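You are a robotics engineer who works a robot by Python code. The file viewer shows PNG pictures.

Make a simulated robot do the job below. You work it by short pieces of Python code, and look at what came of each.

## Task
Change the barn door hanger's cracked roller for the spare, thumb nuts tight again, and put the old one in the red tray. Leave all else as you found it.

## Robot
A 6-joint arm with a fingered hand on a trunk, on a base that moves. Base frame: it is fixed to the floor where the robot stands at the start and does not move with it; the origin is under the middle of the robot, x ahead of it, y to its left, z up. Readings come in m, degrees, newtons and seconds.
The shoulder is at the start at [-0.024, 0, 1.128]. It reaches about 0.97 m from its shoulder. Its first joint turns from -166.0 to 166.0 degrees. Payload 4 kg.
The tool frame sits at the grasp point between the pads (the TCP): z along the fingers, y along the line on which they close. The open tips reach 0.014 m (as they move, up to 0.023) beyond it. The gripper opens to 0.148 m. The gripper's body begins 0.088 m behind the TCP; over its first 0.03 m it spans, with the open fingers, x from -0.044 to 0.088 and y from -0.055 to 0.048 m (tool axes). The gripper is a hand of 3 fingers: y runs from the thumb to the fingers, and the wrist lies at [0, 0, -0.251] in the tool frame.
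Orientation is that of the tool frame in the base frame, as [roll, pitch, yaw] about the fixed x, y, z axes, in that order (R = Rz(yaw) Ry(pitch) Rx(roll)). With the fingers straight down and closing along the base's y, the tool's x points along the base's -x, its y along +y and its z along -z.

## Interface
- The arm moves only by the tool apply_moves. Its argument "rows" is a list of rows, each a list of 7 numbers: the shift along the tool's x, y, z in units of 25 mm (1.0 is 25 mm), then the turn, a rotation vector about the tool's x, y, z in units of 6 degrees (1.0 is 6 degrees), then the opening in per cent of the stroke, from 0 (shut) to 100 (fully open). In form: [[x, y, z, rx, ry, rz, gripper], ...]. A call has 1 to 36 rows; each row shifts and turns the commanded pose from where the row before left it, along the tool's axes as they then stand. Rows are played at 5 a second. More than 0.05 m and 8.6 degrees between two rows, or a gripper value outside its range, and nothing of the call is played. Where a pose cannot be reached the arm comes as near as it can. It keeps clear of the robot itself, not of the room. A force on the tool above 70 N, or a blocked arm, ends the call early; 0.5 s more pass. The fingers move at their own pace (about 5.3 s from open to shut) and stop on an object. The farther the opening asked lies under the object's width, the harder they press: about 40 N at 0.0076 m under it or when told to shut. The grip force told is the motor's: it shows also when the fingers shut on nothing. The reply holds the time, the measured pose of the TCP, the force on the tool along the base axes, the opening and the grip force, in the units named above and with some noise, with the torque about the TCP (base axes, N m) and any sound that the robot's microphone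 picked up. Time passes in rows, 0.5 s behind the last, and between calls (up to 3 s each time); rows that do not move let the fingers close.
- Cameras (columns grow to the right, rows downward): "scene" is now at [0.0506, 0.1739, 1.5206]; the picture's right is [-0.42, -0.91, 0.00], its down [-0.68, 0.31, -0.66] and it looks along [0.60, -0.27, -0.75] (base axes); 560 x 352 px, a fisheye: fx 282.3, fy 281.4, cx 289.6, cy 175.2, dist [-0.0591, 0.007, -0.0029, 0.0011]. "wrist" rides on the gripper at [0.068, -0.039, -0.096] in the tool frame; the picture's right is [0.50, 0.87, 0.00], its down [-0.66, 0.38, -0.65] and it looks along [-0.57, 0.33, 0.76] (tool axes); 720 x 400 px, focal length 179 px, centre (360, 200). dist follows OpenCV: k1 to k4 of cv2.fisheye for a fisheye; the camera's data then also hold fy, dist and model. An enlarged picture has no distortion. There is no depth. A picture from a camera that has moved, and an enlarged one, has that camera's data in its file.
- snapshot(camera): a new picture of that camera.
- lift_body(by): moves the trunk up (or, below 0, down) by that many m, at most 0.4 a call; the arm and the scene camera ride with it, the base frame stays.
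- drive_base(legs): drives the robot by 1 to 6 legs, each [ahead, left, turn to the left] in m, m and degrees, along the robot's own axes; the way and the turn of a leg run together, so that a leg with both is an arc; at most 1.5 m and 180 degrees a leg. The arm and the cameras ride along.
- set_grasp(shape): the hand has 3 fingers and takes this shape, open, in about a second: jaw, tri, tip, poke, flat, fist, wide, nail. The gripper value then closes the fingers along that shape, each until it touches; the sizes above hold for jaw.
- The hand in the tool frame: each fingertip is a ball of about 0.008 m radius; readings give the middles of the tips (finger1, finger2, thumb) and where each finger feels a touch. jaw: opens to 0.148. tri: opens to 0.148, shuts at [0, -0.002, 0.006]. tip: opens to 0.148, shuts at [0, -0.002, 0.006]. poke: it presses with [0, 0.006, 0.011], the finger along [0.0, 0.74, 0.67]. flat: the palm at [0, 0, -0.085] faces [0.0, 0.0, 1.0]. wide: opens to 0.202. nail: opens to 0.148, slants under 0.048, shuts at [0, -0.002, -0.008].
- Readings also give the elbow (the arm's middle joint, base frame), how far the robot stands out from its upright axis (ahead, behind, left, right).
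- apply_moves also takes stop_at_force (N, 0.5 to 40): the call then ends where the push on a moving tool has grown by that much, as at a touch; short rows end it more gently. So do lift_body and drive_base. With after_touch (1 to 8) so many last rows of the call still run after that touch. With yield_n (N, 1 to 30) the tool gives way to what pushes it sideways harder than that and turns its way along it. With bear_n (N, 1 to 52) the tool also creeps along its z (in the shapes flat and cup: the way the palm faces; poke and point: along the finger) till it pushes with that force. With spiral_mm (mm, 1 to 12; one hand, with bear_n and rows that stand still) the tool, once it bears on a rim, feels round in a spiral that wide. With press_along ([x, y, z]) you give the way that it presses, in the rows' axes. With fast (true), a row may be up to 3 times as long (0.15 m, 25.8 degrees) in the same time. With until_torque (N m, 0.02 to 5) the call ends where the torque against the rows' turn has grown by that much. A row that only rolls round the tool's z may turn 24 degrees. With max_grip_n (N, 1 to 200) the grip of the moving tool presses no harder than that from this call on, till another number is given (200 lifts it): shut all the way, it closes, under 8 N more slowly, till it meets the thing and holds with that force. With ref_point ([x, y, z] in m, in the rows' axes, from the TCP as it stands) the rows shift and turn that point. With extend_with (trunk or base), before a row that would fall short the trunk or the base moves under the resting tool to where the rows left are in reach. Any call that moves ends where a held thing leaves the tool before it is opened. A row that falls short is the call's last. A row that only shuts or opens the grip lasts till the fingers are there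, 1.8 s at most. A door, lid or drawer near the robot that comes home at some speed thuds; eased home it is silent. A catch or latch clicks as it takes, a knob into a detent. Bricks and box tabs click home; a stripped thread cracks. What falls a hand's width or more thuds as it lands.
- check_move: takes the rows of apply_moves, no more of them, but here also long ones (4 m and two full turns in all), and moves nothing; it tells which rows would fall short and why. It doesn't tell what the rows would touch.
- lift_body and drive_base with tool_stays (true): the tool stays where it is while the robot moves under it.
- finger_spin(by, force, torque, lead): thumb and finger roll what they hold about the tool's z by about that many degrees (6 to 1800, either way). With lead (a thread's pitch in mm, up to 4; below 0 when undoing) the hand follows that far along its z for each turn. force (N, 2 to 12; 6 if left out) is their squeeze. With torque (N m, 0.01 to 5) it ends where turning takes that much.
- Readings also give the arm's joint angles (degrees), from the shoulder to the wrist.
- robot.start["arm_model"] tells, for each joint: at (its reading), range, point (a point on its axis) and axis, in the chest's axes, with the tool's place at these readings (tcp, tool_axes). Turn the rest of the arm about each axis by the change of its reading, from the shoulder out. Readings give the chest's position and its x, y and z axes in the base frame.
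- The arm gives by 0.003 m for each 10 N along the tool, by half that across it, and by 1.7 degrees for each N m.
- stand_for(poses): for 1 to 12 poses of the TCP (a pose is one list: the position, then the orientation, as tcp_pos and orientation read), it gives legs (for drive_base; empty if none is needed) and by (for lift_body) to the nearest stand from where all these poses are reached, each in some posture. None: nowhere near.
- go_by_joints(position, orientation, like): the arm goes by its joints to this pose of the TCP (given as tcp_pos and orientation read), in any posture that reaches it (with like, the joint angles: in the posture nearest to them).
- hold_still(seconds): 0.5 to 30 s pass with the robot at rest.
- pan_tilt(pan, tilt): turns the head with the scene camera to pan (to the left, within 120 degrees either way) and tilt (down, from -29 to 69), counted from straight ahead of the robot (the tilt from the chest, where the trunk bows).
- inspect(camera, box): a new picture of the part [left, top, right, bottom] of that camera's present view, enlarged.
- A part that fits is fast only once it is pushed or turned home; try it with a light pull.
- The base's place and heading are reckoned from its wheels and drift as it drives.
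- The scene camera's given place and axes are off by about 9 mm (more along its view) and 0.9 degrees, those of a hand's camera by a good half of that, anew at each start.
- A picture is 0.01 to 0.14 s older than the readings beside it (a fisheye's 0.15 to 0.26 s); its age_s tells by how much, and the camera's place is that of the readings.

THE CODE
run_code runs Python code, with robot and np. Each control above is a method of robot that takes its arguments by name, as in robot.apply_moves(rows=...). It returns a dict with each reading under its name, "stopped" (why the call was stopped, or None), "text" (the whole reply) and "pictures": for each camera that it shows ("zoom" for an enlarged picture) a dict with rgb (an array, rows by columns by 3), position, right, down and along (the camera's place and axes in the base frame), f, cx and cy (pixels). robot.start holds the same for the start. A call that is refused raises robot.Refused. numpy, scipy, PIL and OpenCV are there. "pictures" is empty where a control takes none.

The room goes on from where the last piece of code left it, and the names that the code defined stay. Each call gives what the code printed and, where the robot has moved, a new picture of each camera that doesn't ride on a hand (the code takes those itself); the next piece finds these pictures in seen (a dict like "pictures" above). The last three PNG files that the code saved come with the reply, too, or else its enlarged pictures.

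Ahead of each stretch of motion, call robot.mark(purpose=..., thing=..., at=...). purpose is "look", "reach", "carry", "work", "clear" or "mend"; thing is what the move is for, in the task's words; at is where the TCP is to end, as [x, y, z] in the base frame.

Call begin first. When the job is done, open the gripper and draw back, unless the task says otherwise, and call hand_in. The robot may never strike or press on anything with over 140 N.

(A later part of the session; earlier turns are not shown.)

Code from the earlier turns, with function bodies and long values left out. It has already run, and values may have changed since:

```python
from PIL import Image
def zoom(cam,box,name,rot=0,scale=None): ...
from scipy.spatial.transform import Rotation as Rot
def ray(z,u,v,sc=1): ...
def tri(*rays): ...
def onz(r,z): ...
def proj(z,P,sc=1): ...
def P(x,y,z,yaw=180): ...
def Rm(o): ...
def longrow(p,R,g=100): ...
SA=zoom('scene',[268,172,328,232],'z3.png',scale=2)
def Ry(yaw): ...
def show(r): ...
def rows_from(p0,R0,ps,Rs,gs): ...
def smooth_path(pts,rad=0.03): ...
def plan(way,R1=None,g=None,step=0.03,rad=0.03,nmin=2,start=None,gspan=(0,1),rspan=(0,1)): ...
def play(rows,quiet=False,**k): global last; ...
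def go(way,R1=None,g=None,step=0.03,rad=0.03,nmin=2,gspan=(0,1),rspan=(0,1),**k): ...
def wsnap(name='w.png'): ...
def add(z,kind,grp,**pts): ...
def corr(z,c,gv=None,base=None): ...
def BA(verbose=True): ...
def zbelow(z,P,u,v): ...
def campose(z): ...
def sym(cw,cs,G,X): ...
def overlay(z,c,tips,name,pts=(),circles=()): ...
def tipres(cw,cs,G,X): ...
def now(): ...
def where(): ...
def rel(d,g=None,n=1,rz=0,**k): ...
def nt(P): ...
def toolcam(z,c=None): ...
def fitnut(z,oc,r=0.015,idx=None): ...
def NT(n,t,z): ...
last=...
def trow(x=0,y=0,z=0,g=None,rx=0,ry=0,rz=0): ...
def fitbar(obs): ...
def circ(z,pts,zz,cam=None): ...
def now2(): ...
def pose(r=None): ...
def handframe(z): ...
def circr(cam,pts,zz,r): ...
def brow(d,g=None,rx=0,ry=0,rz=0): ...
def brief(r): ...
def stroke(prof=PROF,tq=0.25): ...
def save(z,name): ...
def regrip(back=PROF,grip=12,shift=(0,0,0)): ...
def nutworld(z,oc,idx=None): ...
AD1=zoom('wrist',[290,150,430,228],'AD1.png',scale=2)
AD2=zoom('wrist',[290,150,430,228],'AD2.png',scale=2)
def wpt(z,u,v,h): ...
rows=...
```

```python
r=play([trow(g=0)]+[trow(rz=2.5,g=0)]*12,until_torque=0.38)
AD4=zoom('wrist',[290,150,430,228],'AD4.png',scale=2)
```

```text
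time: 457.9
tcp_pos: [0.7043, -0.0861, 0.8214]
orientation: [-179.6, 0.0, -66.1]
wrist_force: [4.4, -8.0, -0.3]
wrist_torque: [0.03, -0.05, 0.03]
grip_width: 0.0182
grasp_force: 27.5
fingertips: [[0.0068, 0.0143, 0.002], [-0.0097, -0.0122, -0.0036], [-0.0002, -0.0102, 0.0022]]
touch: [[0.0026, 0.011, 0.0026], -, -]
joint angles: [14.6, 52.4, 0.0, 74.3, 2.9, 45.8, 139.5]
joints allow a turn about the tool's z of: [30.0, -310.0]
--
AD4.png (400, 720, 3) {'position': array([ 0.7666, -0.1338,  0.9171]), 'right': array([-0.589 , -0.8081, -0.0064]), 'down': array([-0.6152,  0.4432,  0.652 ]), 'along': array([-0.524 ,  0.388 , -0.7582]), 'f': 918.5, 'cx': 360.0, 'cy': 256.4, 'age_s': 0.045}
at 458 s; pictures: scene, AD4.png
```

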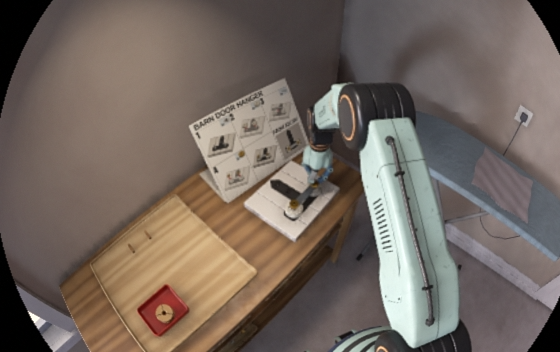

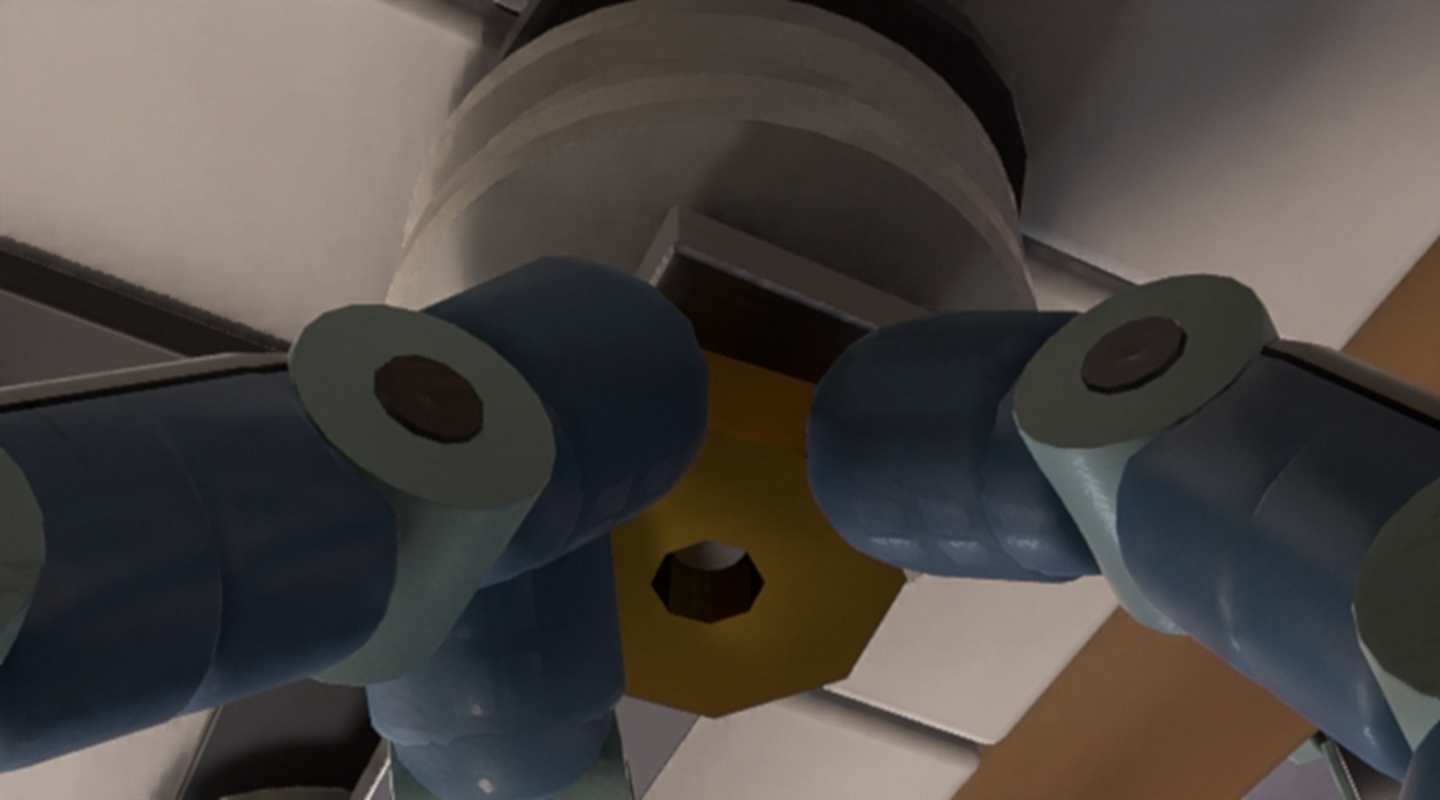

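```python
print(last['text'])
AD5=zoom('wrist',[250,130,470,290],'AD5.png',scale=2)
S1=zoom('scene',[235,140,355,250],'S1.png',scale=2)
for uv in [(708,582),(906,577),(849,678),(714,718)]:
    print(wpt(AD4,*uv,0.8182))
c=wpt(AD4,708,582,0.8182)
for uv in [(906,577),(849,678),(714,718)]:
    d=wpt(AD4,*uv,0.8182)-c;print(np.linalg.norm(d),np.degrees(np.arctan2(d[1],d[0]))%45)
for z,a,b in ((AD1,(0,108),(300,228)),(AD4,(0,238),(285,350)),(AD1,(838,642),(983,686)),(AD4,(825,690),(990,746))):
    A=wpt(z,*a,0.775);B=wpt(z,*b,0.775);print(A,B,np.degrees(np.arctan2(*(B-A)[[1,0]])))
```

```text
time: 457.9
tcp_pos: [0.7043, -0.0861, 0.8214]
orientation: [-179.6, 0.0, -66.1]
wrist_force: [4.4, -8.0, -0.3]
wrist_torque: [0.03, -0.05, 0.03]
grip_width: 0.0182
grasp_force: 27.5
shape: tip
fingertips: [[0.0068, 0.0143, 0.002], [-0.0097, -0.0122, -0.0036], [-0.0002, -0.0102, 0.0022]]
touch: [[0.0026, 0.011, 0.0026], -, -]
joint angles: [14.6, 52.4, 0.0, 74.3, 2.9, 45.8, 139.5]
elbow: [0.4363, -0.0124, 1.2837]
joints allow a turn about the tool's z of: [30.0, -310.0]
trunk travel left (down, up): [-0.277, 0.04]
robot x, y, heading: [0.1286, 0.0679, -0.2]
stands out: [0.665, 0.276, 0.356, 0.26]
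chest position: [0.0767, 0.0682, 1.1315]
chest axes: [[0.9915, -0.0013, -0.1301], [0.0014, 1.0, 0.0008], [0.1301, -0.001, 0.9915]]
head pan, tilt: [-24.6, 48.9]
AD5.png (400, 720, 3) {'position': array([ 0.7666, -0.1338,  0.9171]), 'right': array([-0.589 , -0.8081, -0.0064]), 'down': array([-0.6152,  0.4432,  0.652 ]), 'along': array([-0.524 ,  0.388 , -0.7582]), 'f': 447.8, 'cx': 360.0, 'cy': 175.0, 'age_s': 0.045}
S1.png (560, 560, 3) {'position': array([0.1803, 0.2427, 1.5207]), 'right': array([-0.4183, -0.9083, -0.0006]), 'down': array([-0.6847,  0.3157, -0.6569]), 'along': array([ 0.5969, -0.2744, -0.754 ]), 'f': 1255.7, 'cx': 253.8, 'cy': 184.9, 'age_s': 0.226}
[ 0.6934 -0.0785  0.8182]
[ 0.6853 -0.0906  0.8182]
[ 0.6789 -0.0814  0.8182]
[ 0.6813 -0.0703  0.8182]
0.014497273371166852 11.223398866039332
0.014719861827760824 11.122019203391915
0.014565308947834624 10.522519170909476
[ 0.7337 -0.0334  0.775 ] [ 0.7116 -0.0478  0.775 ] -146.72824549977068
[ 0.7331 -0.0275  0.775 ] [ 0.709  -0.0396  0.775 ] -153.3231139313105
[ 0.6419 -0.065   0.775 ] [ 0.628  -0.0755  0.775 ] -142.8393406215179
[ 0.6406 -0.0552  0.775 ] [ 0.6219 -0.0654  0.775 ] -151.39951771096455
at 458 s; pictures: AD5.png, S1.png
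```

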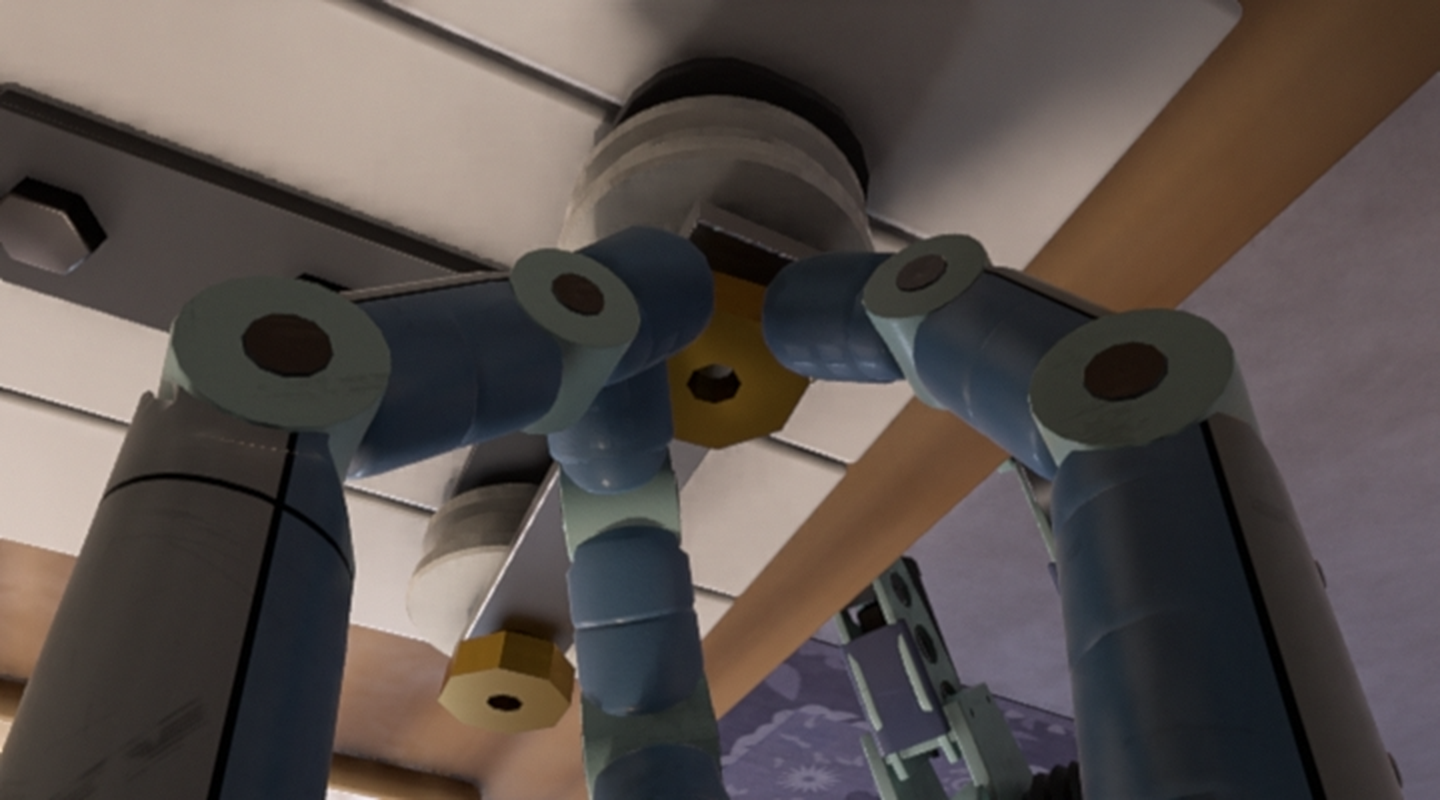

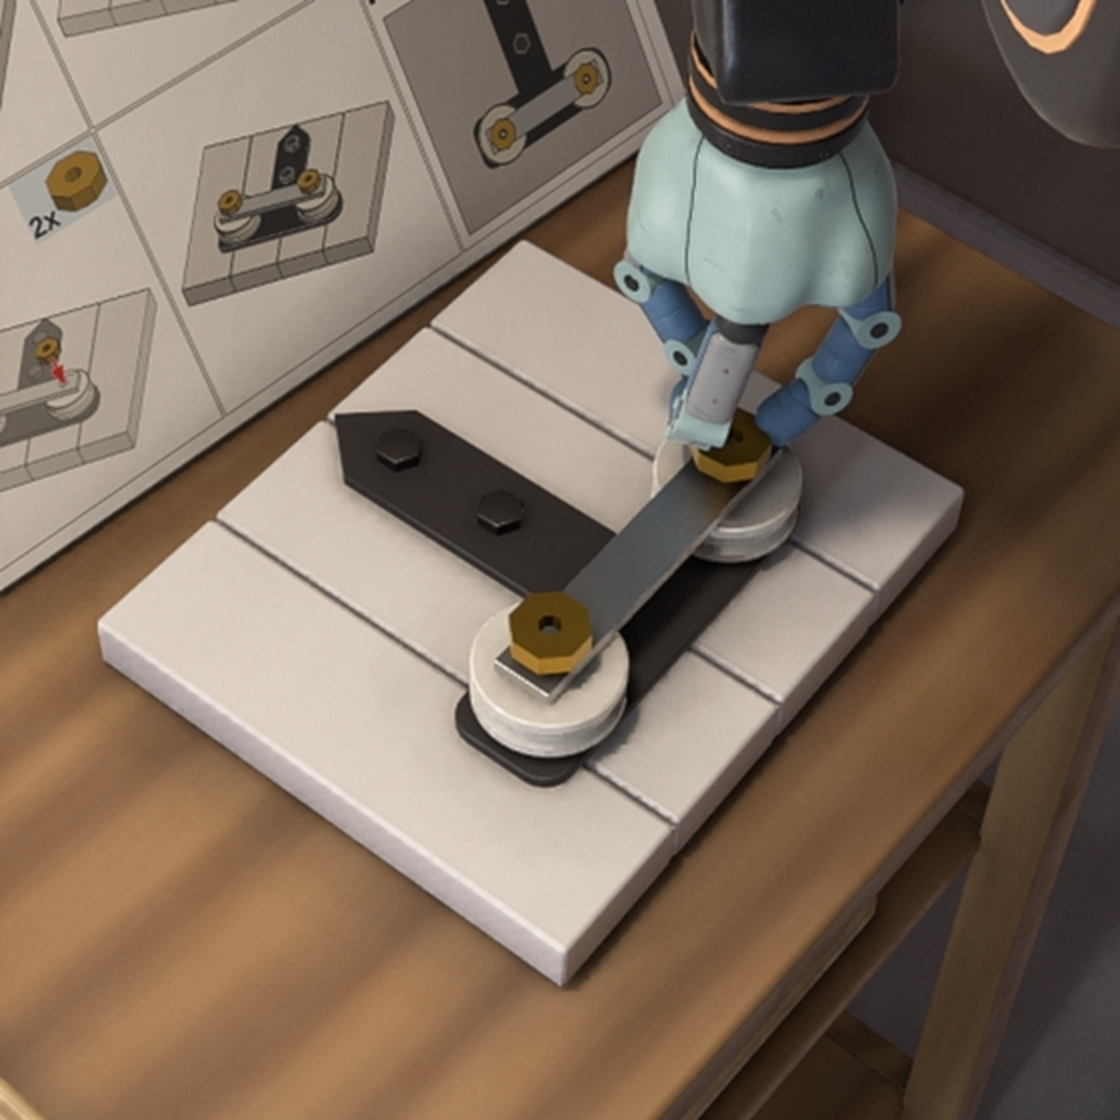

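```python
robot.mark(purpose='mend',thing='right thumb nut',at=[0.6934,-0.0785,0.834])
p,R=now2()[:2] if isinstance(now2(),tuple) else (None,None)
print(p)
Rn=Rot.from_euler('xyz',last['orientation'],degrees=True)
d=Rn.inv().apply(np.array([0.6934,-0.0785,0])-np.array([0.7040,-0.0858,0]))
print(d)
rows=[trow(z=-0.001,g=15),trow(z=-0.003,g=15),trow(z=-0.005,g=17),trow(x=d[0]*0.3,y=d[1]*0.3,z=-0.005,g=21),trow(x=d[0]*0.4,y=d[1]*0.4,z=-0.001,rz=-5,g=25),trow(x=d[0]*0.3,y=d[1]*0.3,rz=-7,g=28)]
r=play(rows)
AE0=zoom('wrist',[290,120,430,198],'AE0.png',scale=2)
```

```text
[ 0.7039 -0.0866  0.8212]
[-0.011   0.0067 -0.    ]
time: 459.4
tcp_pos: [0.6914, -0.0766, 0.8359]
orientation: [-179.8, 0.0, -53.8]
wrist_force: [-0.7, 0.8, 0.5]
wrist_torque: [0.0, -0.02, 0.01]
grip_width: 0.0404
grasp_force: 0.2
fingertips: [[0.0245, 0.0145, 0.0056], [-0.0254, 0.0139, 0.0054], [-0.0006, -0.0287, 0.006]]
joint angles: [14.0, 49.1, 0.0, 78.8, 2.9, 44.8, 127.8]
joints allow a turn about the tool's z of: [40.0, -300.0]
--
AE0.png (400, 720, 3) {'position': array([ 0.7622, -0.1081,  0.9312]), 'right': array([-0.4041, -0.9146, -0.0023]), 'down': array([-0.6933,  0.3046,  0.6531]), 'along': array([-0.5967,  0.2657, -0.7572]), 'f': 918.5, 'cx': 360.0, 'cy': 410.3, 'age_s': 0.028}
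at 459 s; pictures: scene, AE0.png
```

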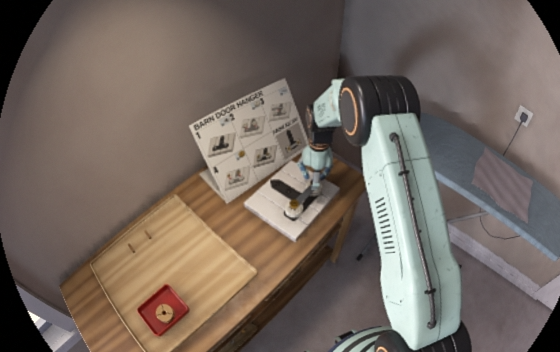

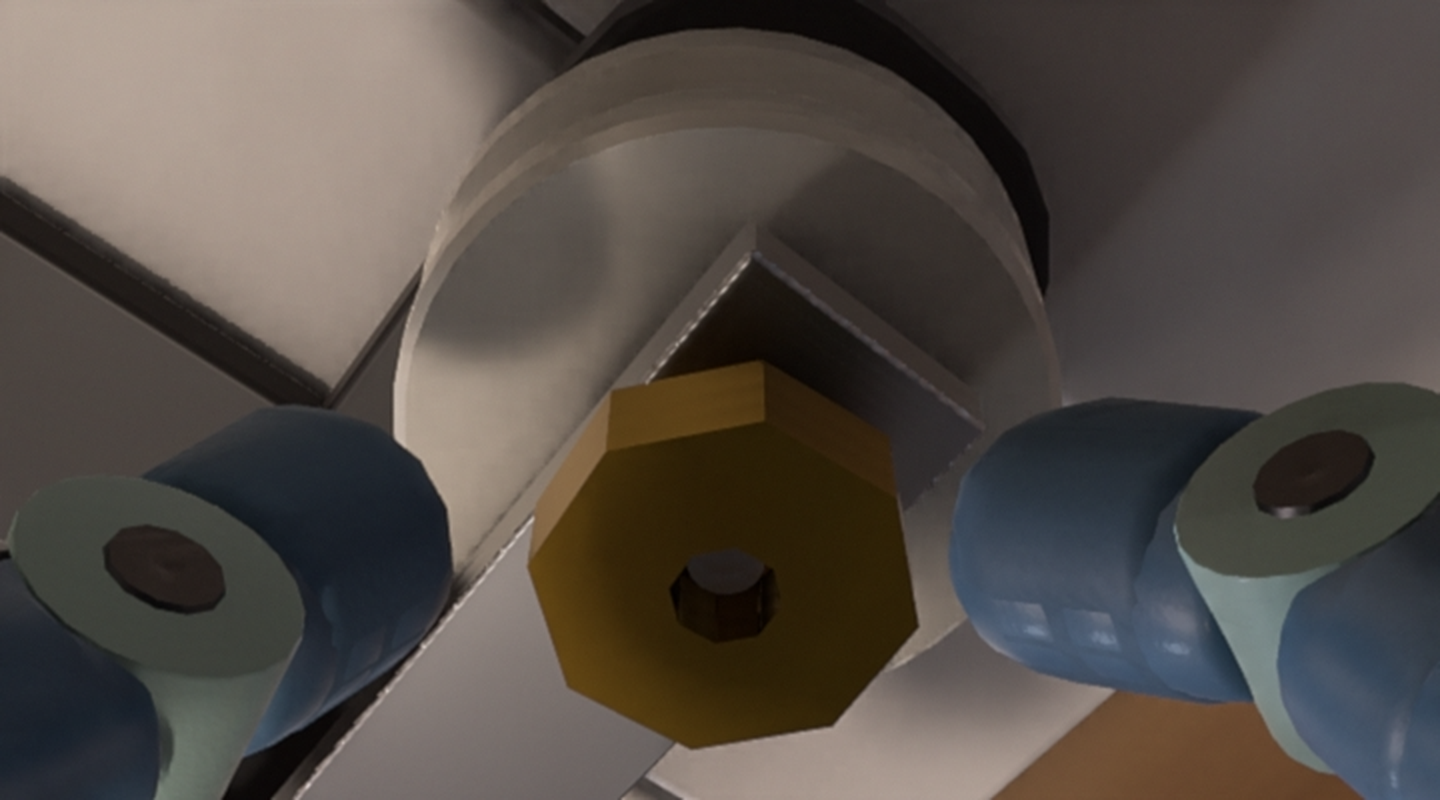

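```python
oc=[(765,421),(897,496),(918,626),(833,726),(692,749),(567,685),(528,563),(606,450)]
nutworld(AE0,oc)
A=wpt(AE0,754,254,0.8085);B=wpt(AE0,298,798,0.8085);print(A,B,np.degrees(np.arctan2(*(B-A)[[1,0]])))
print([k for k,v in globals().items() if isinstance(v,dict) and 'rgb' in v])
import os;print(sorted(os.listdir('.'))[:200])
```

```text
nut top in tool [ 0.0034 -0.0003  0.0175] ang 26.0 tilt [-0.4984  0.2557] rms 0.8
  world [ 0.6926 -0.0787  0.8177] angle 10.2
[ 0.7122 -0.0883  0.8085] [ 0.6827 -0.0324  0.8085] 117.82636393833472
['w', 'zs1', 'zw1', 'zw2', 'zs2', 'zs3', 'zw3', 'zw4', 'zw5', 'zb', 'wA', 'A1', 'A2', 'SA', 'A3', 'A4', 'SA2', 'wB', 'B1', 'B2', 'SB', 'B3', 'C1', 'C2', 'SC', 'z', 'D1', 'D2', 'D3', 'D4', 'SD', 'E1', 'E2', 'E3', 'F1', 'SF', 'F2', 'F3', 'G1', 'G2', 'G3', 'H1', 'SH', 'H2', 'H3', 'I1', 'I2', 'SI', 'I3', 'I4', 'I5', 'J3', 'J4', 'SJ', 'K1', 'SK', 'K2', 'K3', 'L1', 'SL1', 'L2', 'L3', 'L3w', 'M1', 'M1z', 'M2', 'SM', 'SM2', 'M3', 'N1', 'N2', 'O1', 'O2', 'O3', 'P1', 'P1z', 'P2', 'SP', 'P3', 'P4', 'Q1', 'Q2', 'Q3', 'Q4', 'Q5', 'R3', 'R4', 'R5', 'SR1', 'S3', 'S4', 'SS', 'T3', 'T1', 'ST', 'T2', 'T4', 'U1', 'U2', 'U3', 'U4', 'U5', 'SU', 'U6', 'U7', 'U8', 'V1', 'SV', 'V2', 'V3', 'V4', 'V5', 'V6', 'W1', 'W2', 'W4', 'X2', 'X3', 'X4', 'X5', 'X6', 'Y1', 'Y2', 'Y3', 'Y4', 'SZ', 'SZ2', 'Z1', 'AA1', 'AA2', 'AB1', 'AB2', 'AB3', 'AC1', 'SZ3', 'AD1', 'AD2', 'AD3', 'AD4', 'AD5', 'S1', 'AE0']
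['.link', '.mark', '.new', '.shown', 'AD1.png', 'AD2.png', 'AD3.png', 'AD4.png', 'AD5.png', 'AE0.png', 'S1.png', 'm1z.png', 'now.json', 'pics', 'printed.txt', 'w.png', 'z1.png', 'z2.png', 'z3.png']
at 459 s; pictures: none, as the robot has not moved
```

```python
robot.mark(purpose='work',thing='right thumb nut',at=[0.6926,-0.0787,0.8195])
rows=[trow(x=0.0024,y=-0.0002,z=0.004,g=28),trow(x=0.0008,z=0.007,g=28),trow(z=0.0047,g=26),trow(g=0),trow(g=0),trow(g=0)]
r=play(rows,max_grip_n=27)
AE1=zoom('wrist',[290,150,430,228],'AE1.png',scale=2)
```

```text
time: 461.6
tcp_pos: [0.6939, -0.0785, 0.8198]
orientation: [-179.9, 0.2, -54.0]
wrist_force: [-0.7, 0.5, 0.3]
mean force: [0.11, 0.09, 0.07]
wrist_torque: [0.03, 0.01, -0.02]
grip_width: 0.0248
grasp_force: 18.9
fingertips: [[0.0175, 0.0114, 0.005], [-0.0153, 0.0102, 0.005], [-0.0005, -0.017, 0.0048]]
touch: [[0.0128, 0.0064, 0.0055], [-0.014, 0.0073, 0.0048], [-0.0003, -0.0143, 0.005]]
joint angles: [14.1, 51.2, 0.0, 77.5, 3.0, 44.0, 127.8]
joints allow a turn about the tool's z of: [40.0, -300.0]
--
AE1.png (400, 720, 3) {'position': array([ 0.765 , -0.11  ,  0.9146]), 'right': array([-0.406 , -0.9139, -0.004 ]), 'down': array([-0.693 ,  0.3049,  0.6532]), 'along': array([-0.5957,  0.268 , -0.7571]), 'f': 918.5, 'cx': 360.0, 'cy': 256.4, 'age_s': 0.027}
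at 462 s; pictures: scene, AE1.png
```

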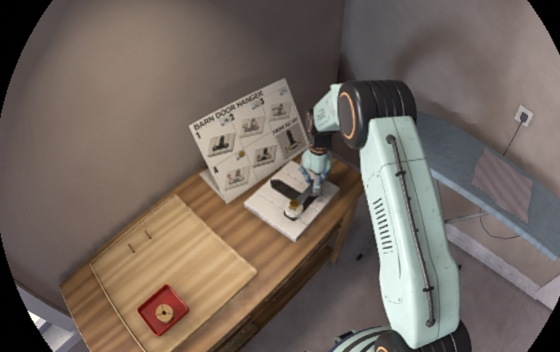

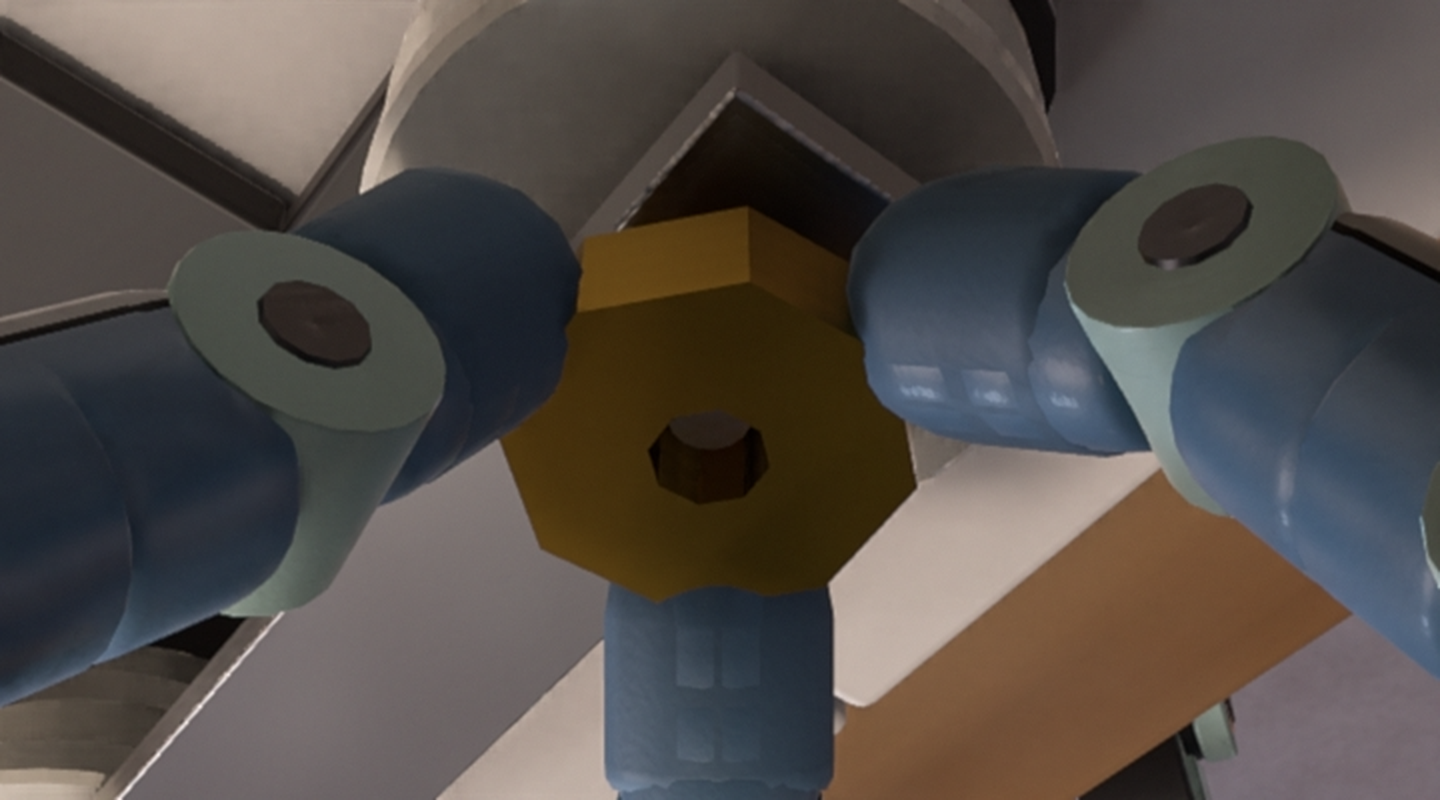

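```python
r=play([trow(rz=1.5,g=0)]*6,until_torque=0.27)
AE2=zoom('wrist',[290,150,430,228],'AE2.png',scale=2)
```

```text
time: 463.1
tcp_pos: [0.6934, -0.078, 0.8198]
orientation: [-179.7, 0.0, -62.8]
wrist_force: [-0.7, 0.8, -0.1]
wrist_torque: [0.01, -0.02, 0.16]
grip_width: 0.0243
grasp_force: 27.0
fingertips: [[0.0184, 0.0095, 0.005], [-0.0145, 0.0121, 0.0051], [-0.0005, -0.017, 0.0048]]
touch: [[0.0137, 0.0058, 0.0049], [-0.0103, 0.0072, 0.0052], [0.0002, -0.0135, 0.0054]]
joint angles: [14.1, 51.1, 0.0, 77.8, 3.0, 43.8, 136.7]
joints allow a turn about the tool's z of: [30.0, -310.0]
--
AE2.png (400, 720, 3) {'position': array([ 0.7587, -0.121 ,  0.915 ]), 'right': array([-0.5437, -0.8392, -0.0056]), 'down': array([-0.6381,  0.409 ,  0.6524]), 'along': array([-0.5452,  0.3583, -0.7579]), 'f': 918.5, 'cx': 360.0, 'cy': 256.4, 'age_s': 0.027}
at 463 s; pictures: scene, AE2.png
```

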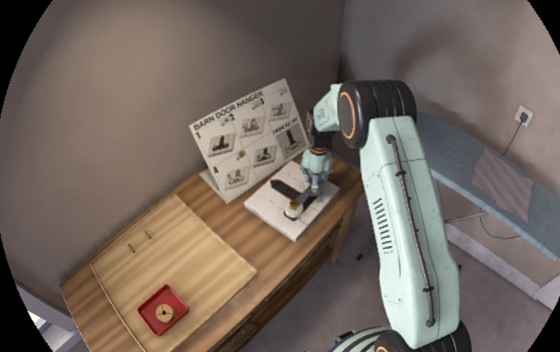

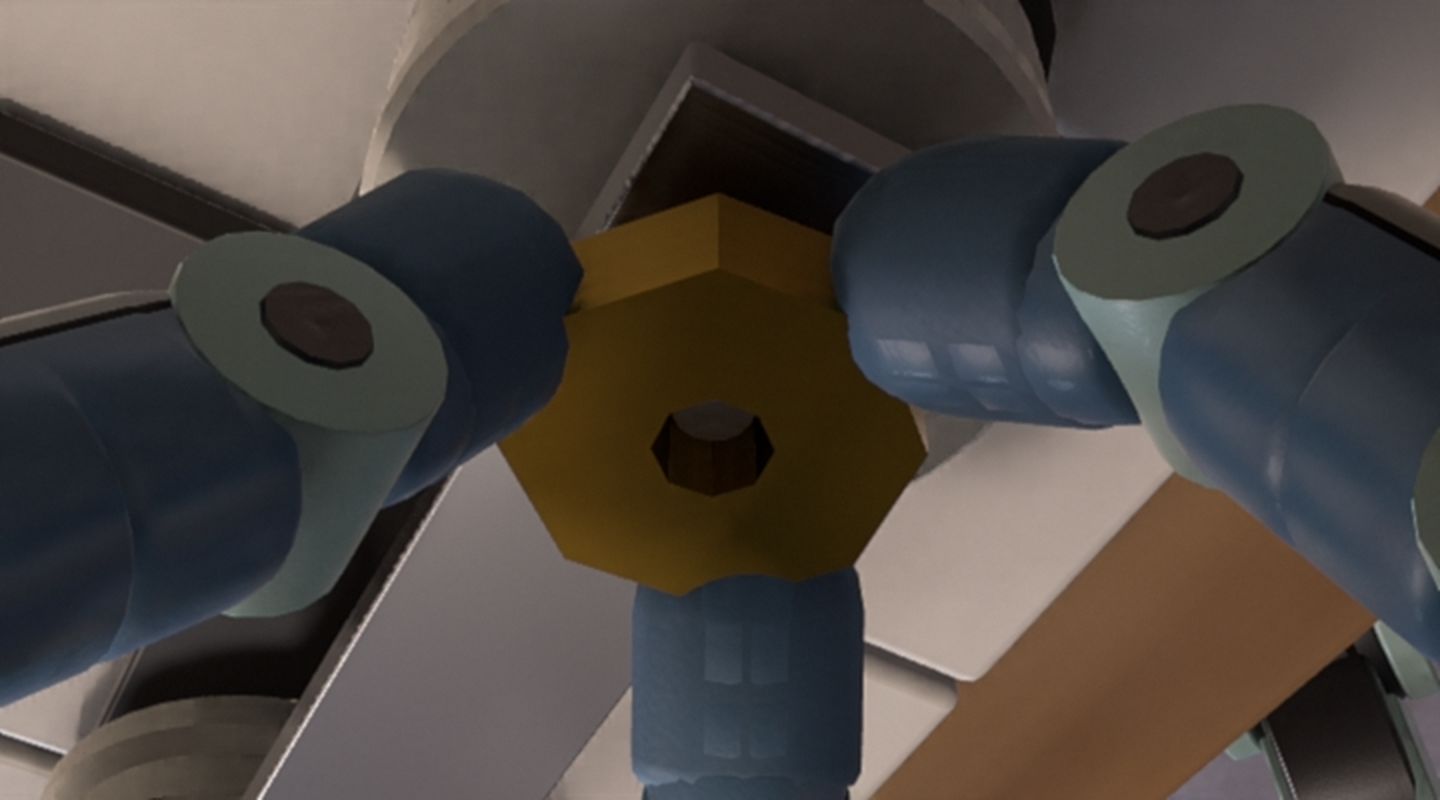

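```python
nutworld(AE1,[(749,282),(917,487),(828,585),(541,547)],[0,2,3,5])
nutworld(AE2,[(718,268),(927,454),(855,567),(565,557)],[0,2,3,5])
r=play([trow(rz=1.4,g=0)]*3,until_torque=0.13)
AE3=zoom('wrist',[290,150,430,228],'AE3.png',scale=2)
```

```text
nut top in tool [0.     0.0003 0.0014] ang 25.5 tilt [-0.1579  1.068 ] rms 0.9
  world [ 0.6931 -0.0779  0.8172] angle 10.6
nut top in tool [0.0006 0.0002 0.0017] ang 16.9 tilt [-0.9552  0.3999] rms 0.8
  world [ 0.6931 -0.0785  0.8173] angle 10.1
time: 464.4
tcp_pos: [0.6932, -0.0779, 0.8195]
orientation: [-179.6, 0.2, -66.1]
wrist_force: [-1.7, 1.2, 0.4]
wrist_torque: [0.03, -0.06, 0.29]
grip_width: 0.0248
grasp_force: 26.9
fingertips: [[0.0183, 0.0077, 0.0046], [-0.0145, 0.0121, 0.0051], [-0.0005, -0.017, 0.0048]]
touch: [[0.0136, 0.0051, 0.0049], [-0.011, 0.0078, 0.0047], [0.0007, -0.0134, 0.0044]]
joint angles: [14.1, 51.1, 0.0, 77.9, 3.2, 43.7, 139.7]
joints allow a turn about the tool's z of: [30.0, -310.0]
stopped in row 3: the torque grew by the amount asked; the commanded pose is now the measured one
--
AE3.png (400, 720, 3) {'position': array([ 0.7559, -0.1243,  0.9144]), 'right': array([-0.5901, -0.8074, -0.0067]), 'down': array([-0.6132,  0.4428,  0.6543]), 'along': array([-0.5252,  0.3902, -0.7562]), 'f': 918.5, 'cx': 360.0, 'cy': 256.4, 'age_s': 0.027}
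at 464 s; pictures: scene, AE3.png
```

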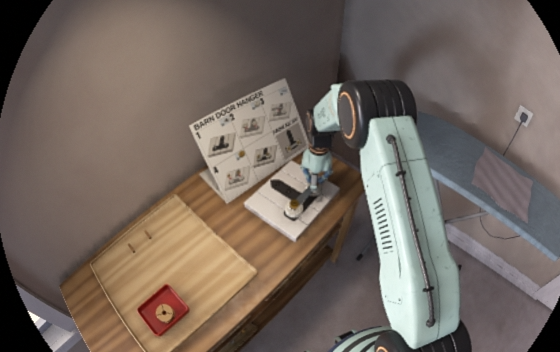

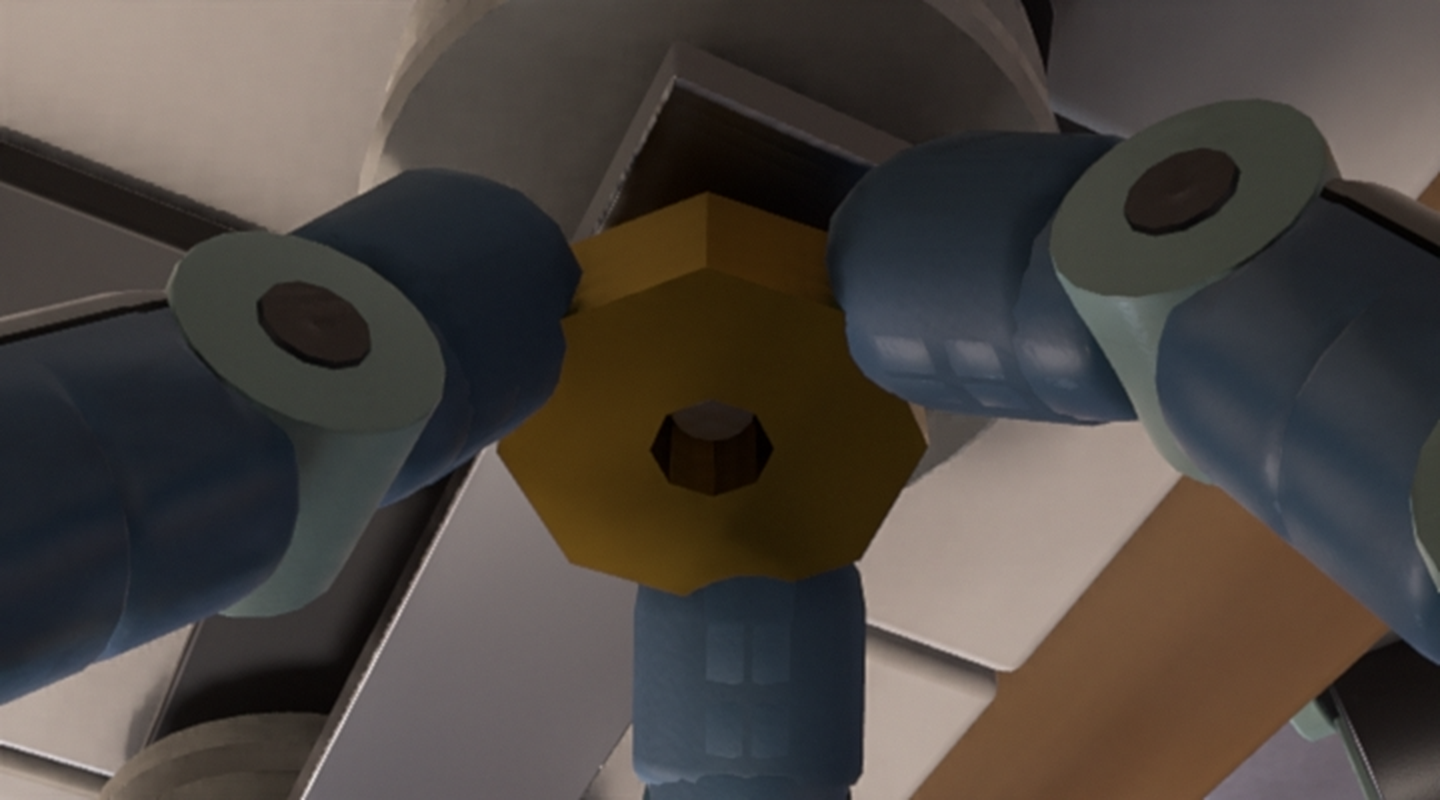

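```python
nutworld(AE3,[(708,267),(927,445),(861,560),(570,562),(497,449)],[0,2,3,5,6])
robot.mark(purpose='clear',thing='right thumb nut',at=[0.58,-0.14,0.96])
Rn=Rot.from_euler('xyz',last['orientation'],degrees=True)
def b(d,g): 
    t=Rn.inv().apply(d);return trow(*t,g=g)
rows=[trow(g=30),b([0,0,0.006],32),b([0,0,0.016],35),b([-0.005,-0.003,0.026],39),b([-0.016,-0.009,0.028],43),b([-0.026,-0.014,0.024],47),b([-0.028,-0.016,0.018],51),b([-0.024,-0.013,0.014],55),b([-0.014,-0.007,0.008],60)]
print(robot.check_move(rows=rows)['text'])
r=play(rows)
F1s=zoom('scene',[235,140,355,250],'F1s.png',scale=2)
F2s=zoom('scene',[80,185,270,352],'F2s.png',scale=2)
F3s=zoom('scene',[275,172,335,232],'F3s.png',scale=2)
```

```text
nut top in tool [0.0008 0.0001 0.0016] ang 14.6 tilt [-0.3551  0.2954] rms 0.8
  world [ 0.6929 -0.0781  0.817 ] angle 9.2
every row is in reach
fingertips at the last pose, as now bent (base frame): [[0.579, -0.159, 0.953], [0.563, -0.131, 0.953], [0.596, -0.132, 0.954]]
time: 467.5
tcp_pos: [0.5795, -0.1379, 0.9582]
orientation: [-179.6, 0.2, -66.6]
wrist_force: [0.7, -0.1, 0.0]
wrist_torque: [0.0, 0.03, 0.01]
grip_width: 0.088
grasp_force: 0.1
fingertips: [[0.0451, 0.0258, 0.0062], [-0.0447, 0.0259, 0.0061], [-0.0009, -0.0519, 0.0065]]
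joint angles: [24.6, 27.0, 0.0, 99.2, 4.8, 46.9, 128.9]
joints allow a turn about the tool's z of: [40.0, -300.0]
--
F1s.png (560, 560, 3) {'position': array([0.1797, 0.2441, 1.5205]), 'right': array([-0.4181, -0.9084,  0.0001]), 'down': array([-0.6845,  0.315 , -0.6574]), 'along': array([ 0.5972, -0.275 , -0.7535]), 'f': 1255.7, 'cx': 253.8, 'cy': 184.9, 'age_s': 0.224}
F2s.png (560, 560, 3) {'position': array([0.1797, 0.2441, 1.5205]), 'right': array([-0.4181, -0.9084,  0.0001]), 'down': array([-0.6845,  0.315 , -0.6574]), 'along': array([ 0.5972, -0.275 , -0.7535]), 'f': 464.4, 'cx': 592.2, 'cy': 21.0, 'age_s': 0.224}
F3s.png (560, 560, 3) {'position': array([0.1797, 0.2441, 1.5205]), 'right': array([-0.4181, -0.9084,  0.0001]), 'down': array([-0.6845,  0.315 , -0.6574]), 'along': array([ 0.5972, -0.275 , -0.7535]), 'f': 2089.1, 'cx': 162.2, 'cy': 75.7, 'age_s': 0.224}
at 467 s; pictures: scene, F1s.png, F2s.png, F3s.png
```

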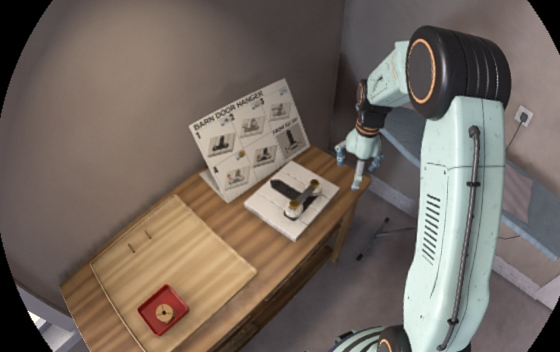

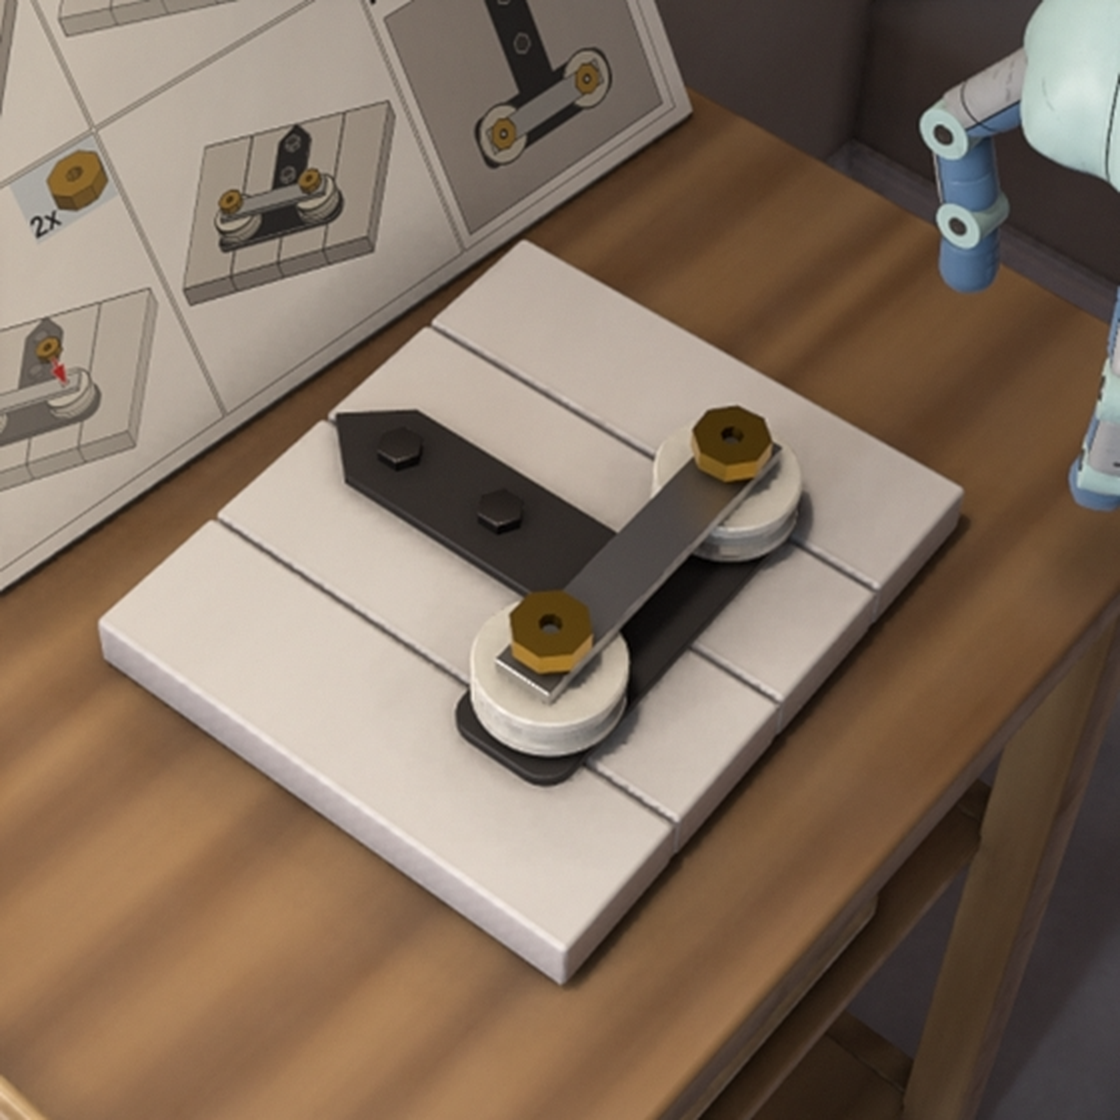

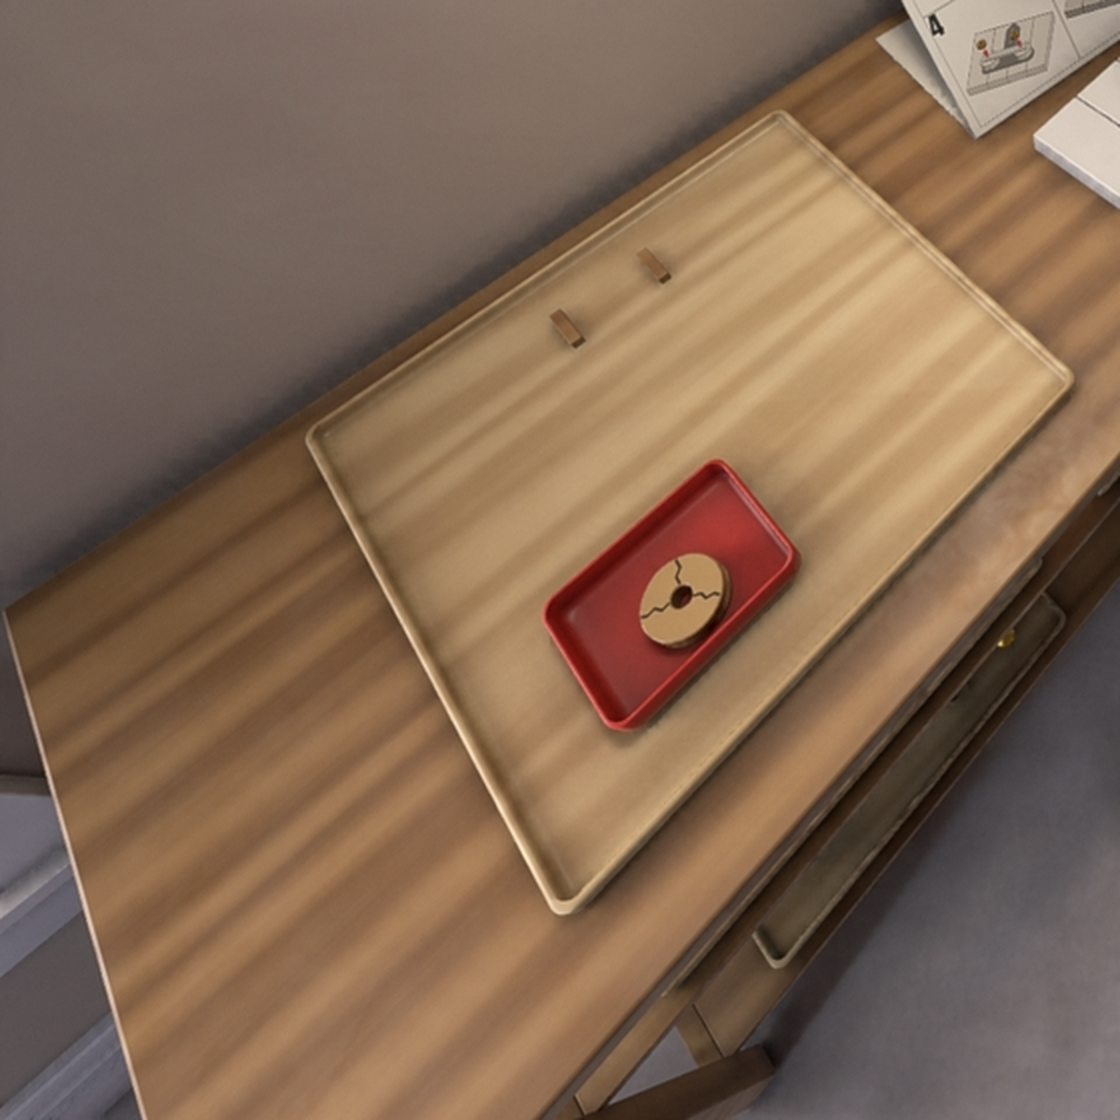

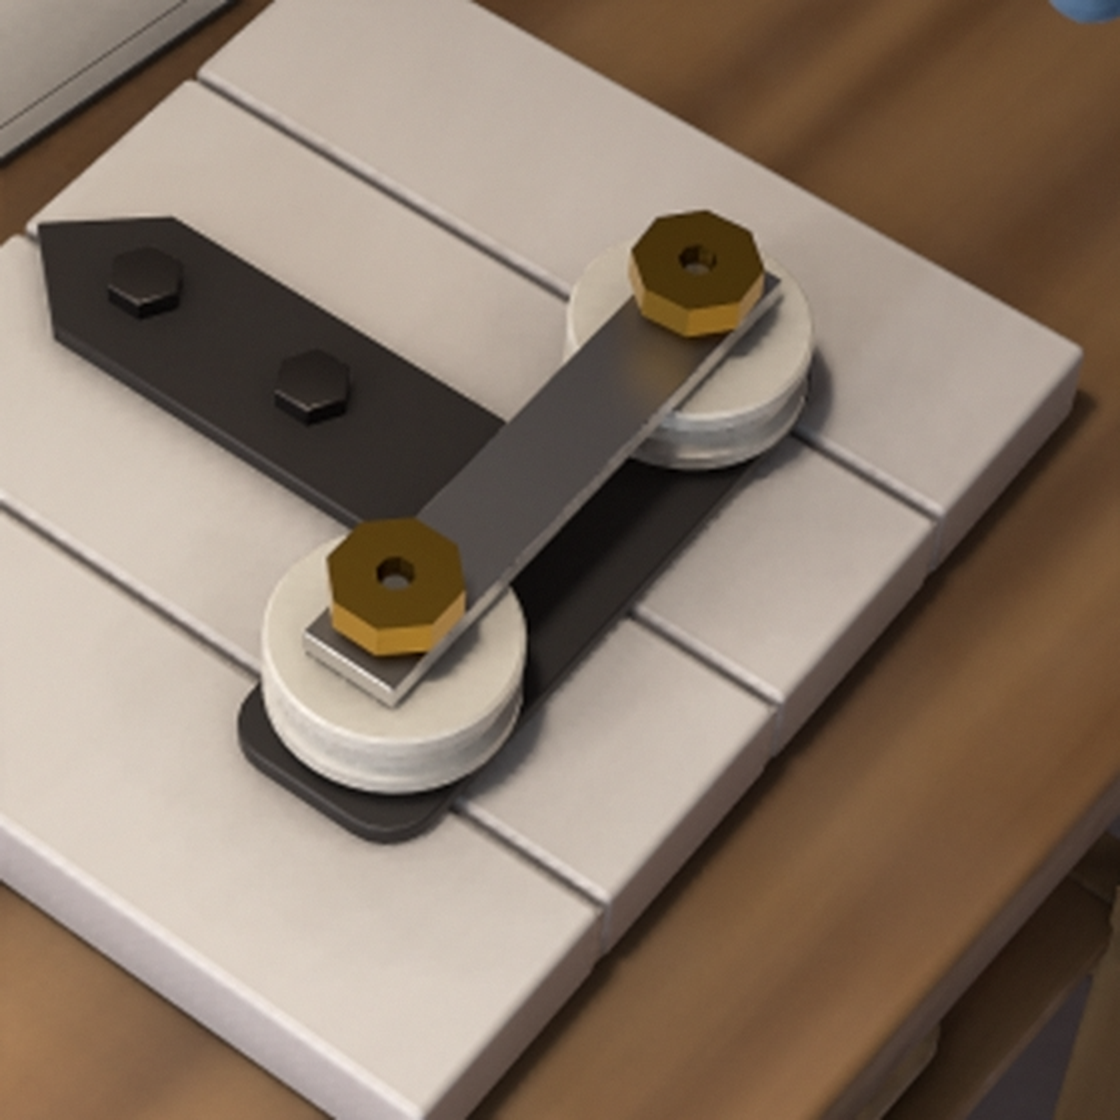

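```python
from PIL import ImageDraw
for n in ('zs1','zs2','zs3','SA','SA2','SB'):
    z=globals()[n];print(n,z['position'],z['f'],z['cx'],z['cy'])
nl=wpt(F3s,396,572,0.818);nr=wpt(F3s,698,260,0.818);print(nl,nr,np.degrees(np.arctan2(*(nl-nr)[[1,0]])))
cs=[wpt(F1s,*uv,0.775) for uv in [(99,625),(524,240),(964,490),(568,952)]]
def pr(z,P):
    d=P-z['position'];w=d@z['along'];return (2*(z['cx']+z['f']*(d@z['right'])/w),2*(z['cy']+z['f']*(d@z['down'])/w))
z=SA
im=Image.fromarray(z['rgb']).resize((z['rgb'].shape[1]*2,z['rgb'].shape[0]*2),Image.LANCZOS);dr=ImageDraw.Draw(im)
dr.line([pr(z,c) for c in cs+cs[:1]],fill='red',width=2)
for P in (nl,nr):
    u,v=pr(z,P);dr.ellipse([u-5,v-5,u+5,v+5],outline='red',width=2)
im.save('cmp.png')
w_=robot.snapshot(camera='wrist')['pictures']['wrist']
Image.fromarray(w_['rgb']).resize((1440,800)).save('wfin.png')
print([np.array(pr(w_,P))/2 for P in (nl,nr)])
```

```text
zs1 [0.0506 0.1739 1.5206] 2089.1 443.7 227.9
zs2 [0.0506 0.1739 1.5206] 2089.1 1234.4 -307.7
zs3 [0.0506 0.1739 1.5206] 1800.9 1592.9 -39.3
SA [0.18   0.2442 1.5205] 2089.1 215.7 76.2
SA2 [0.18   0.2442 1.5205] 805.8 716.7 -177.3
SB [0.1796 0.2441 1.5206] 2089.1 242.1 109.8
[0.6263 0.0222 0.818 ] [ 0.6738 -0.0732  0.818 ] 116.46224618419545
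[array([255.6417, 165.7054]), array([265.869 ,  93.4363])]
at 467 s; pictures: cmp.png, wfin.png
```

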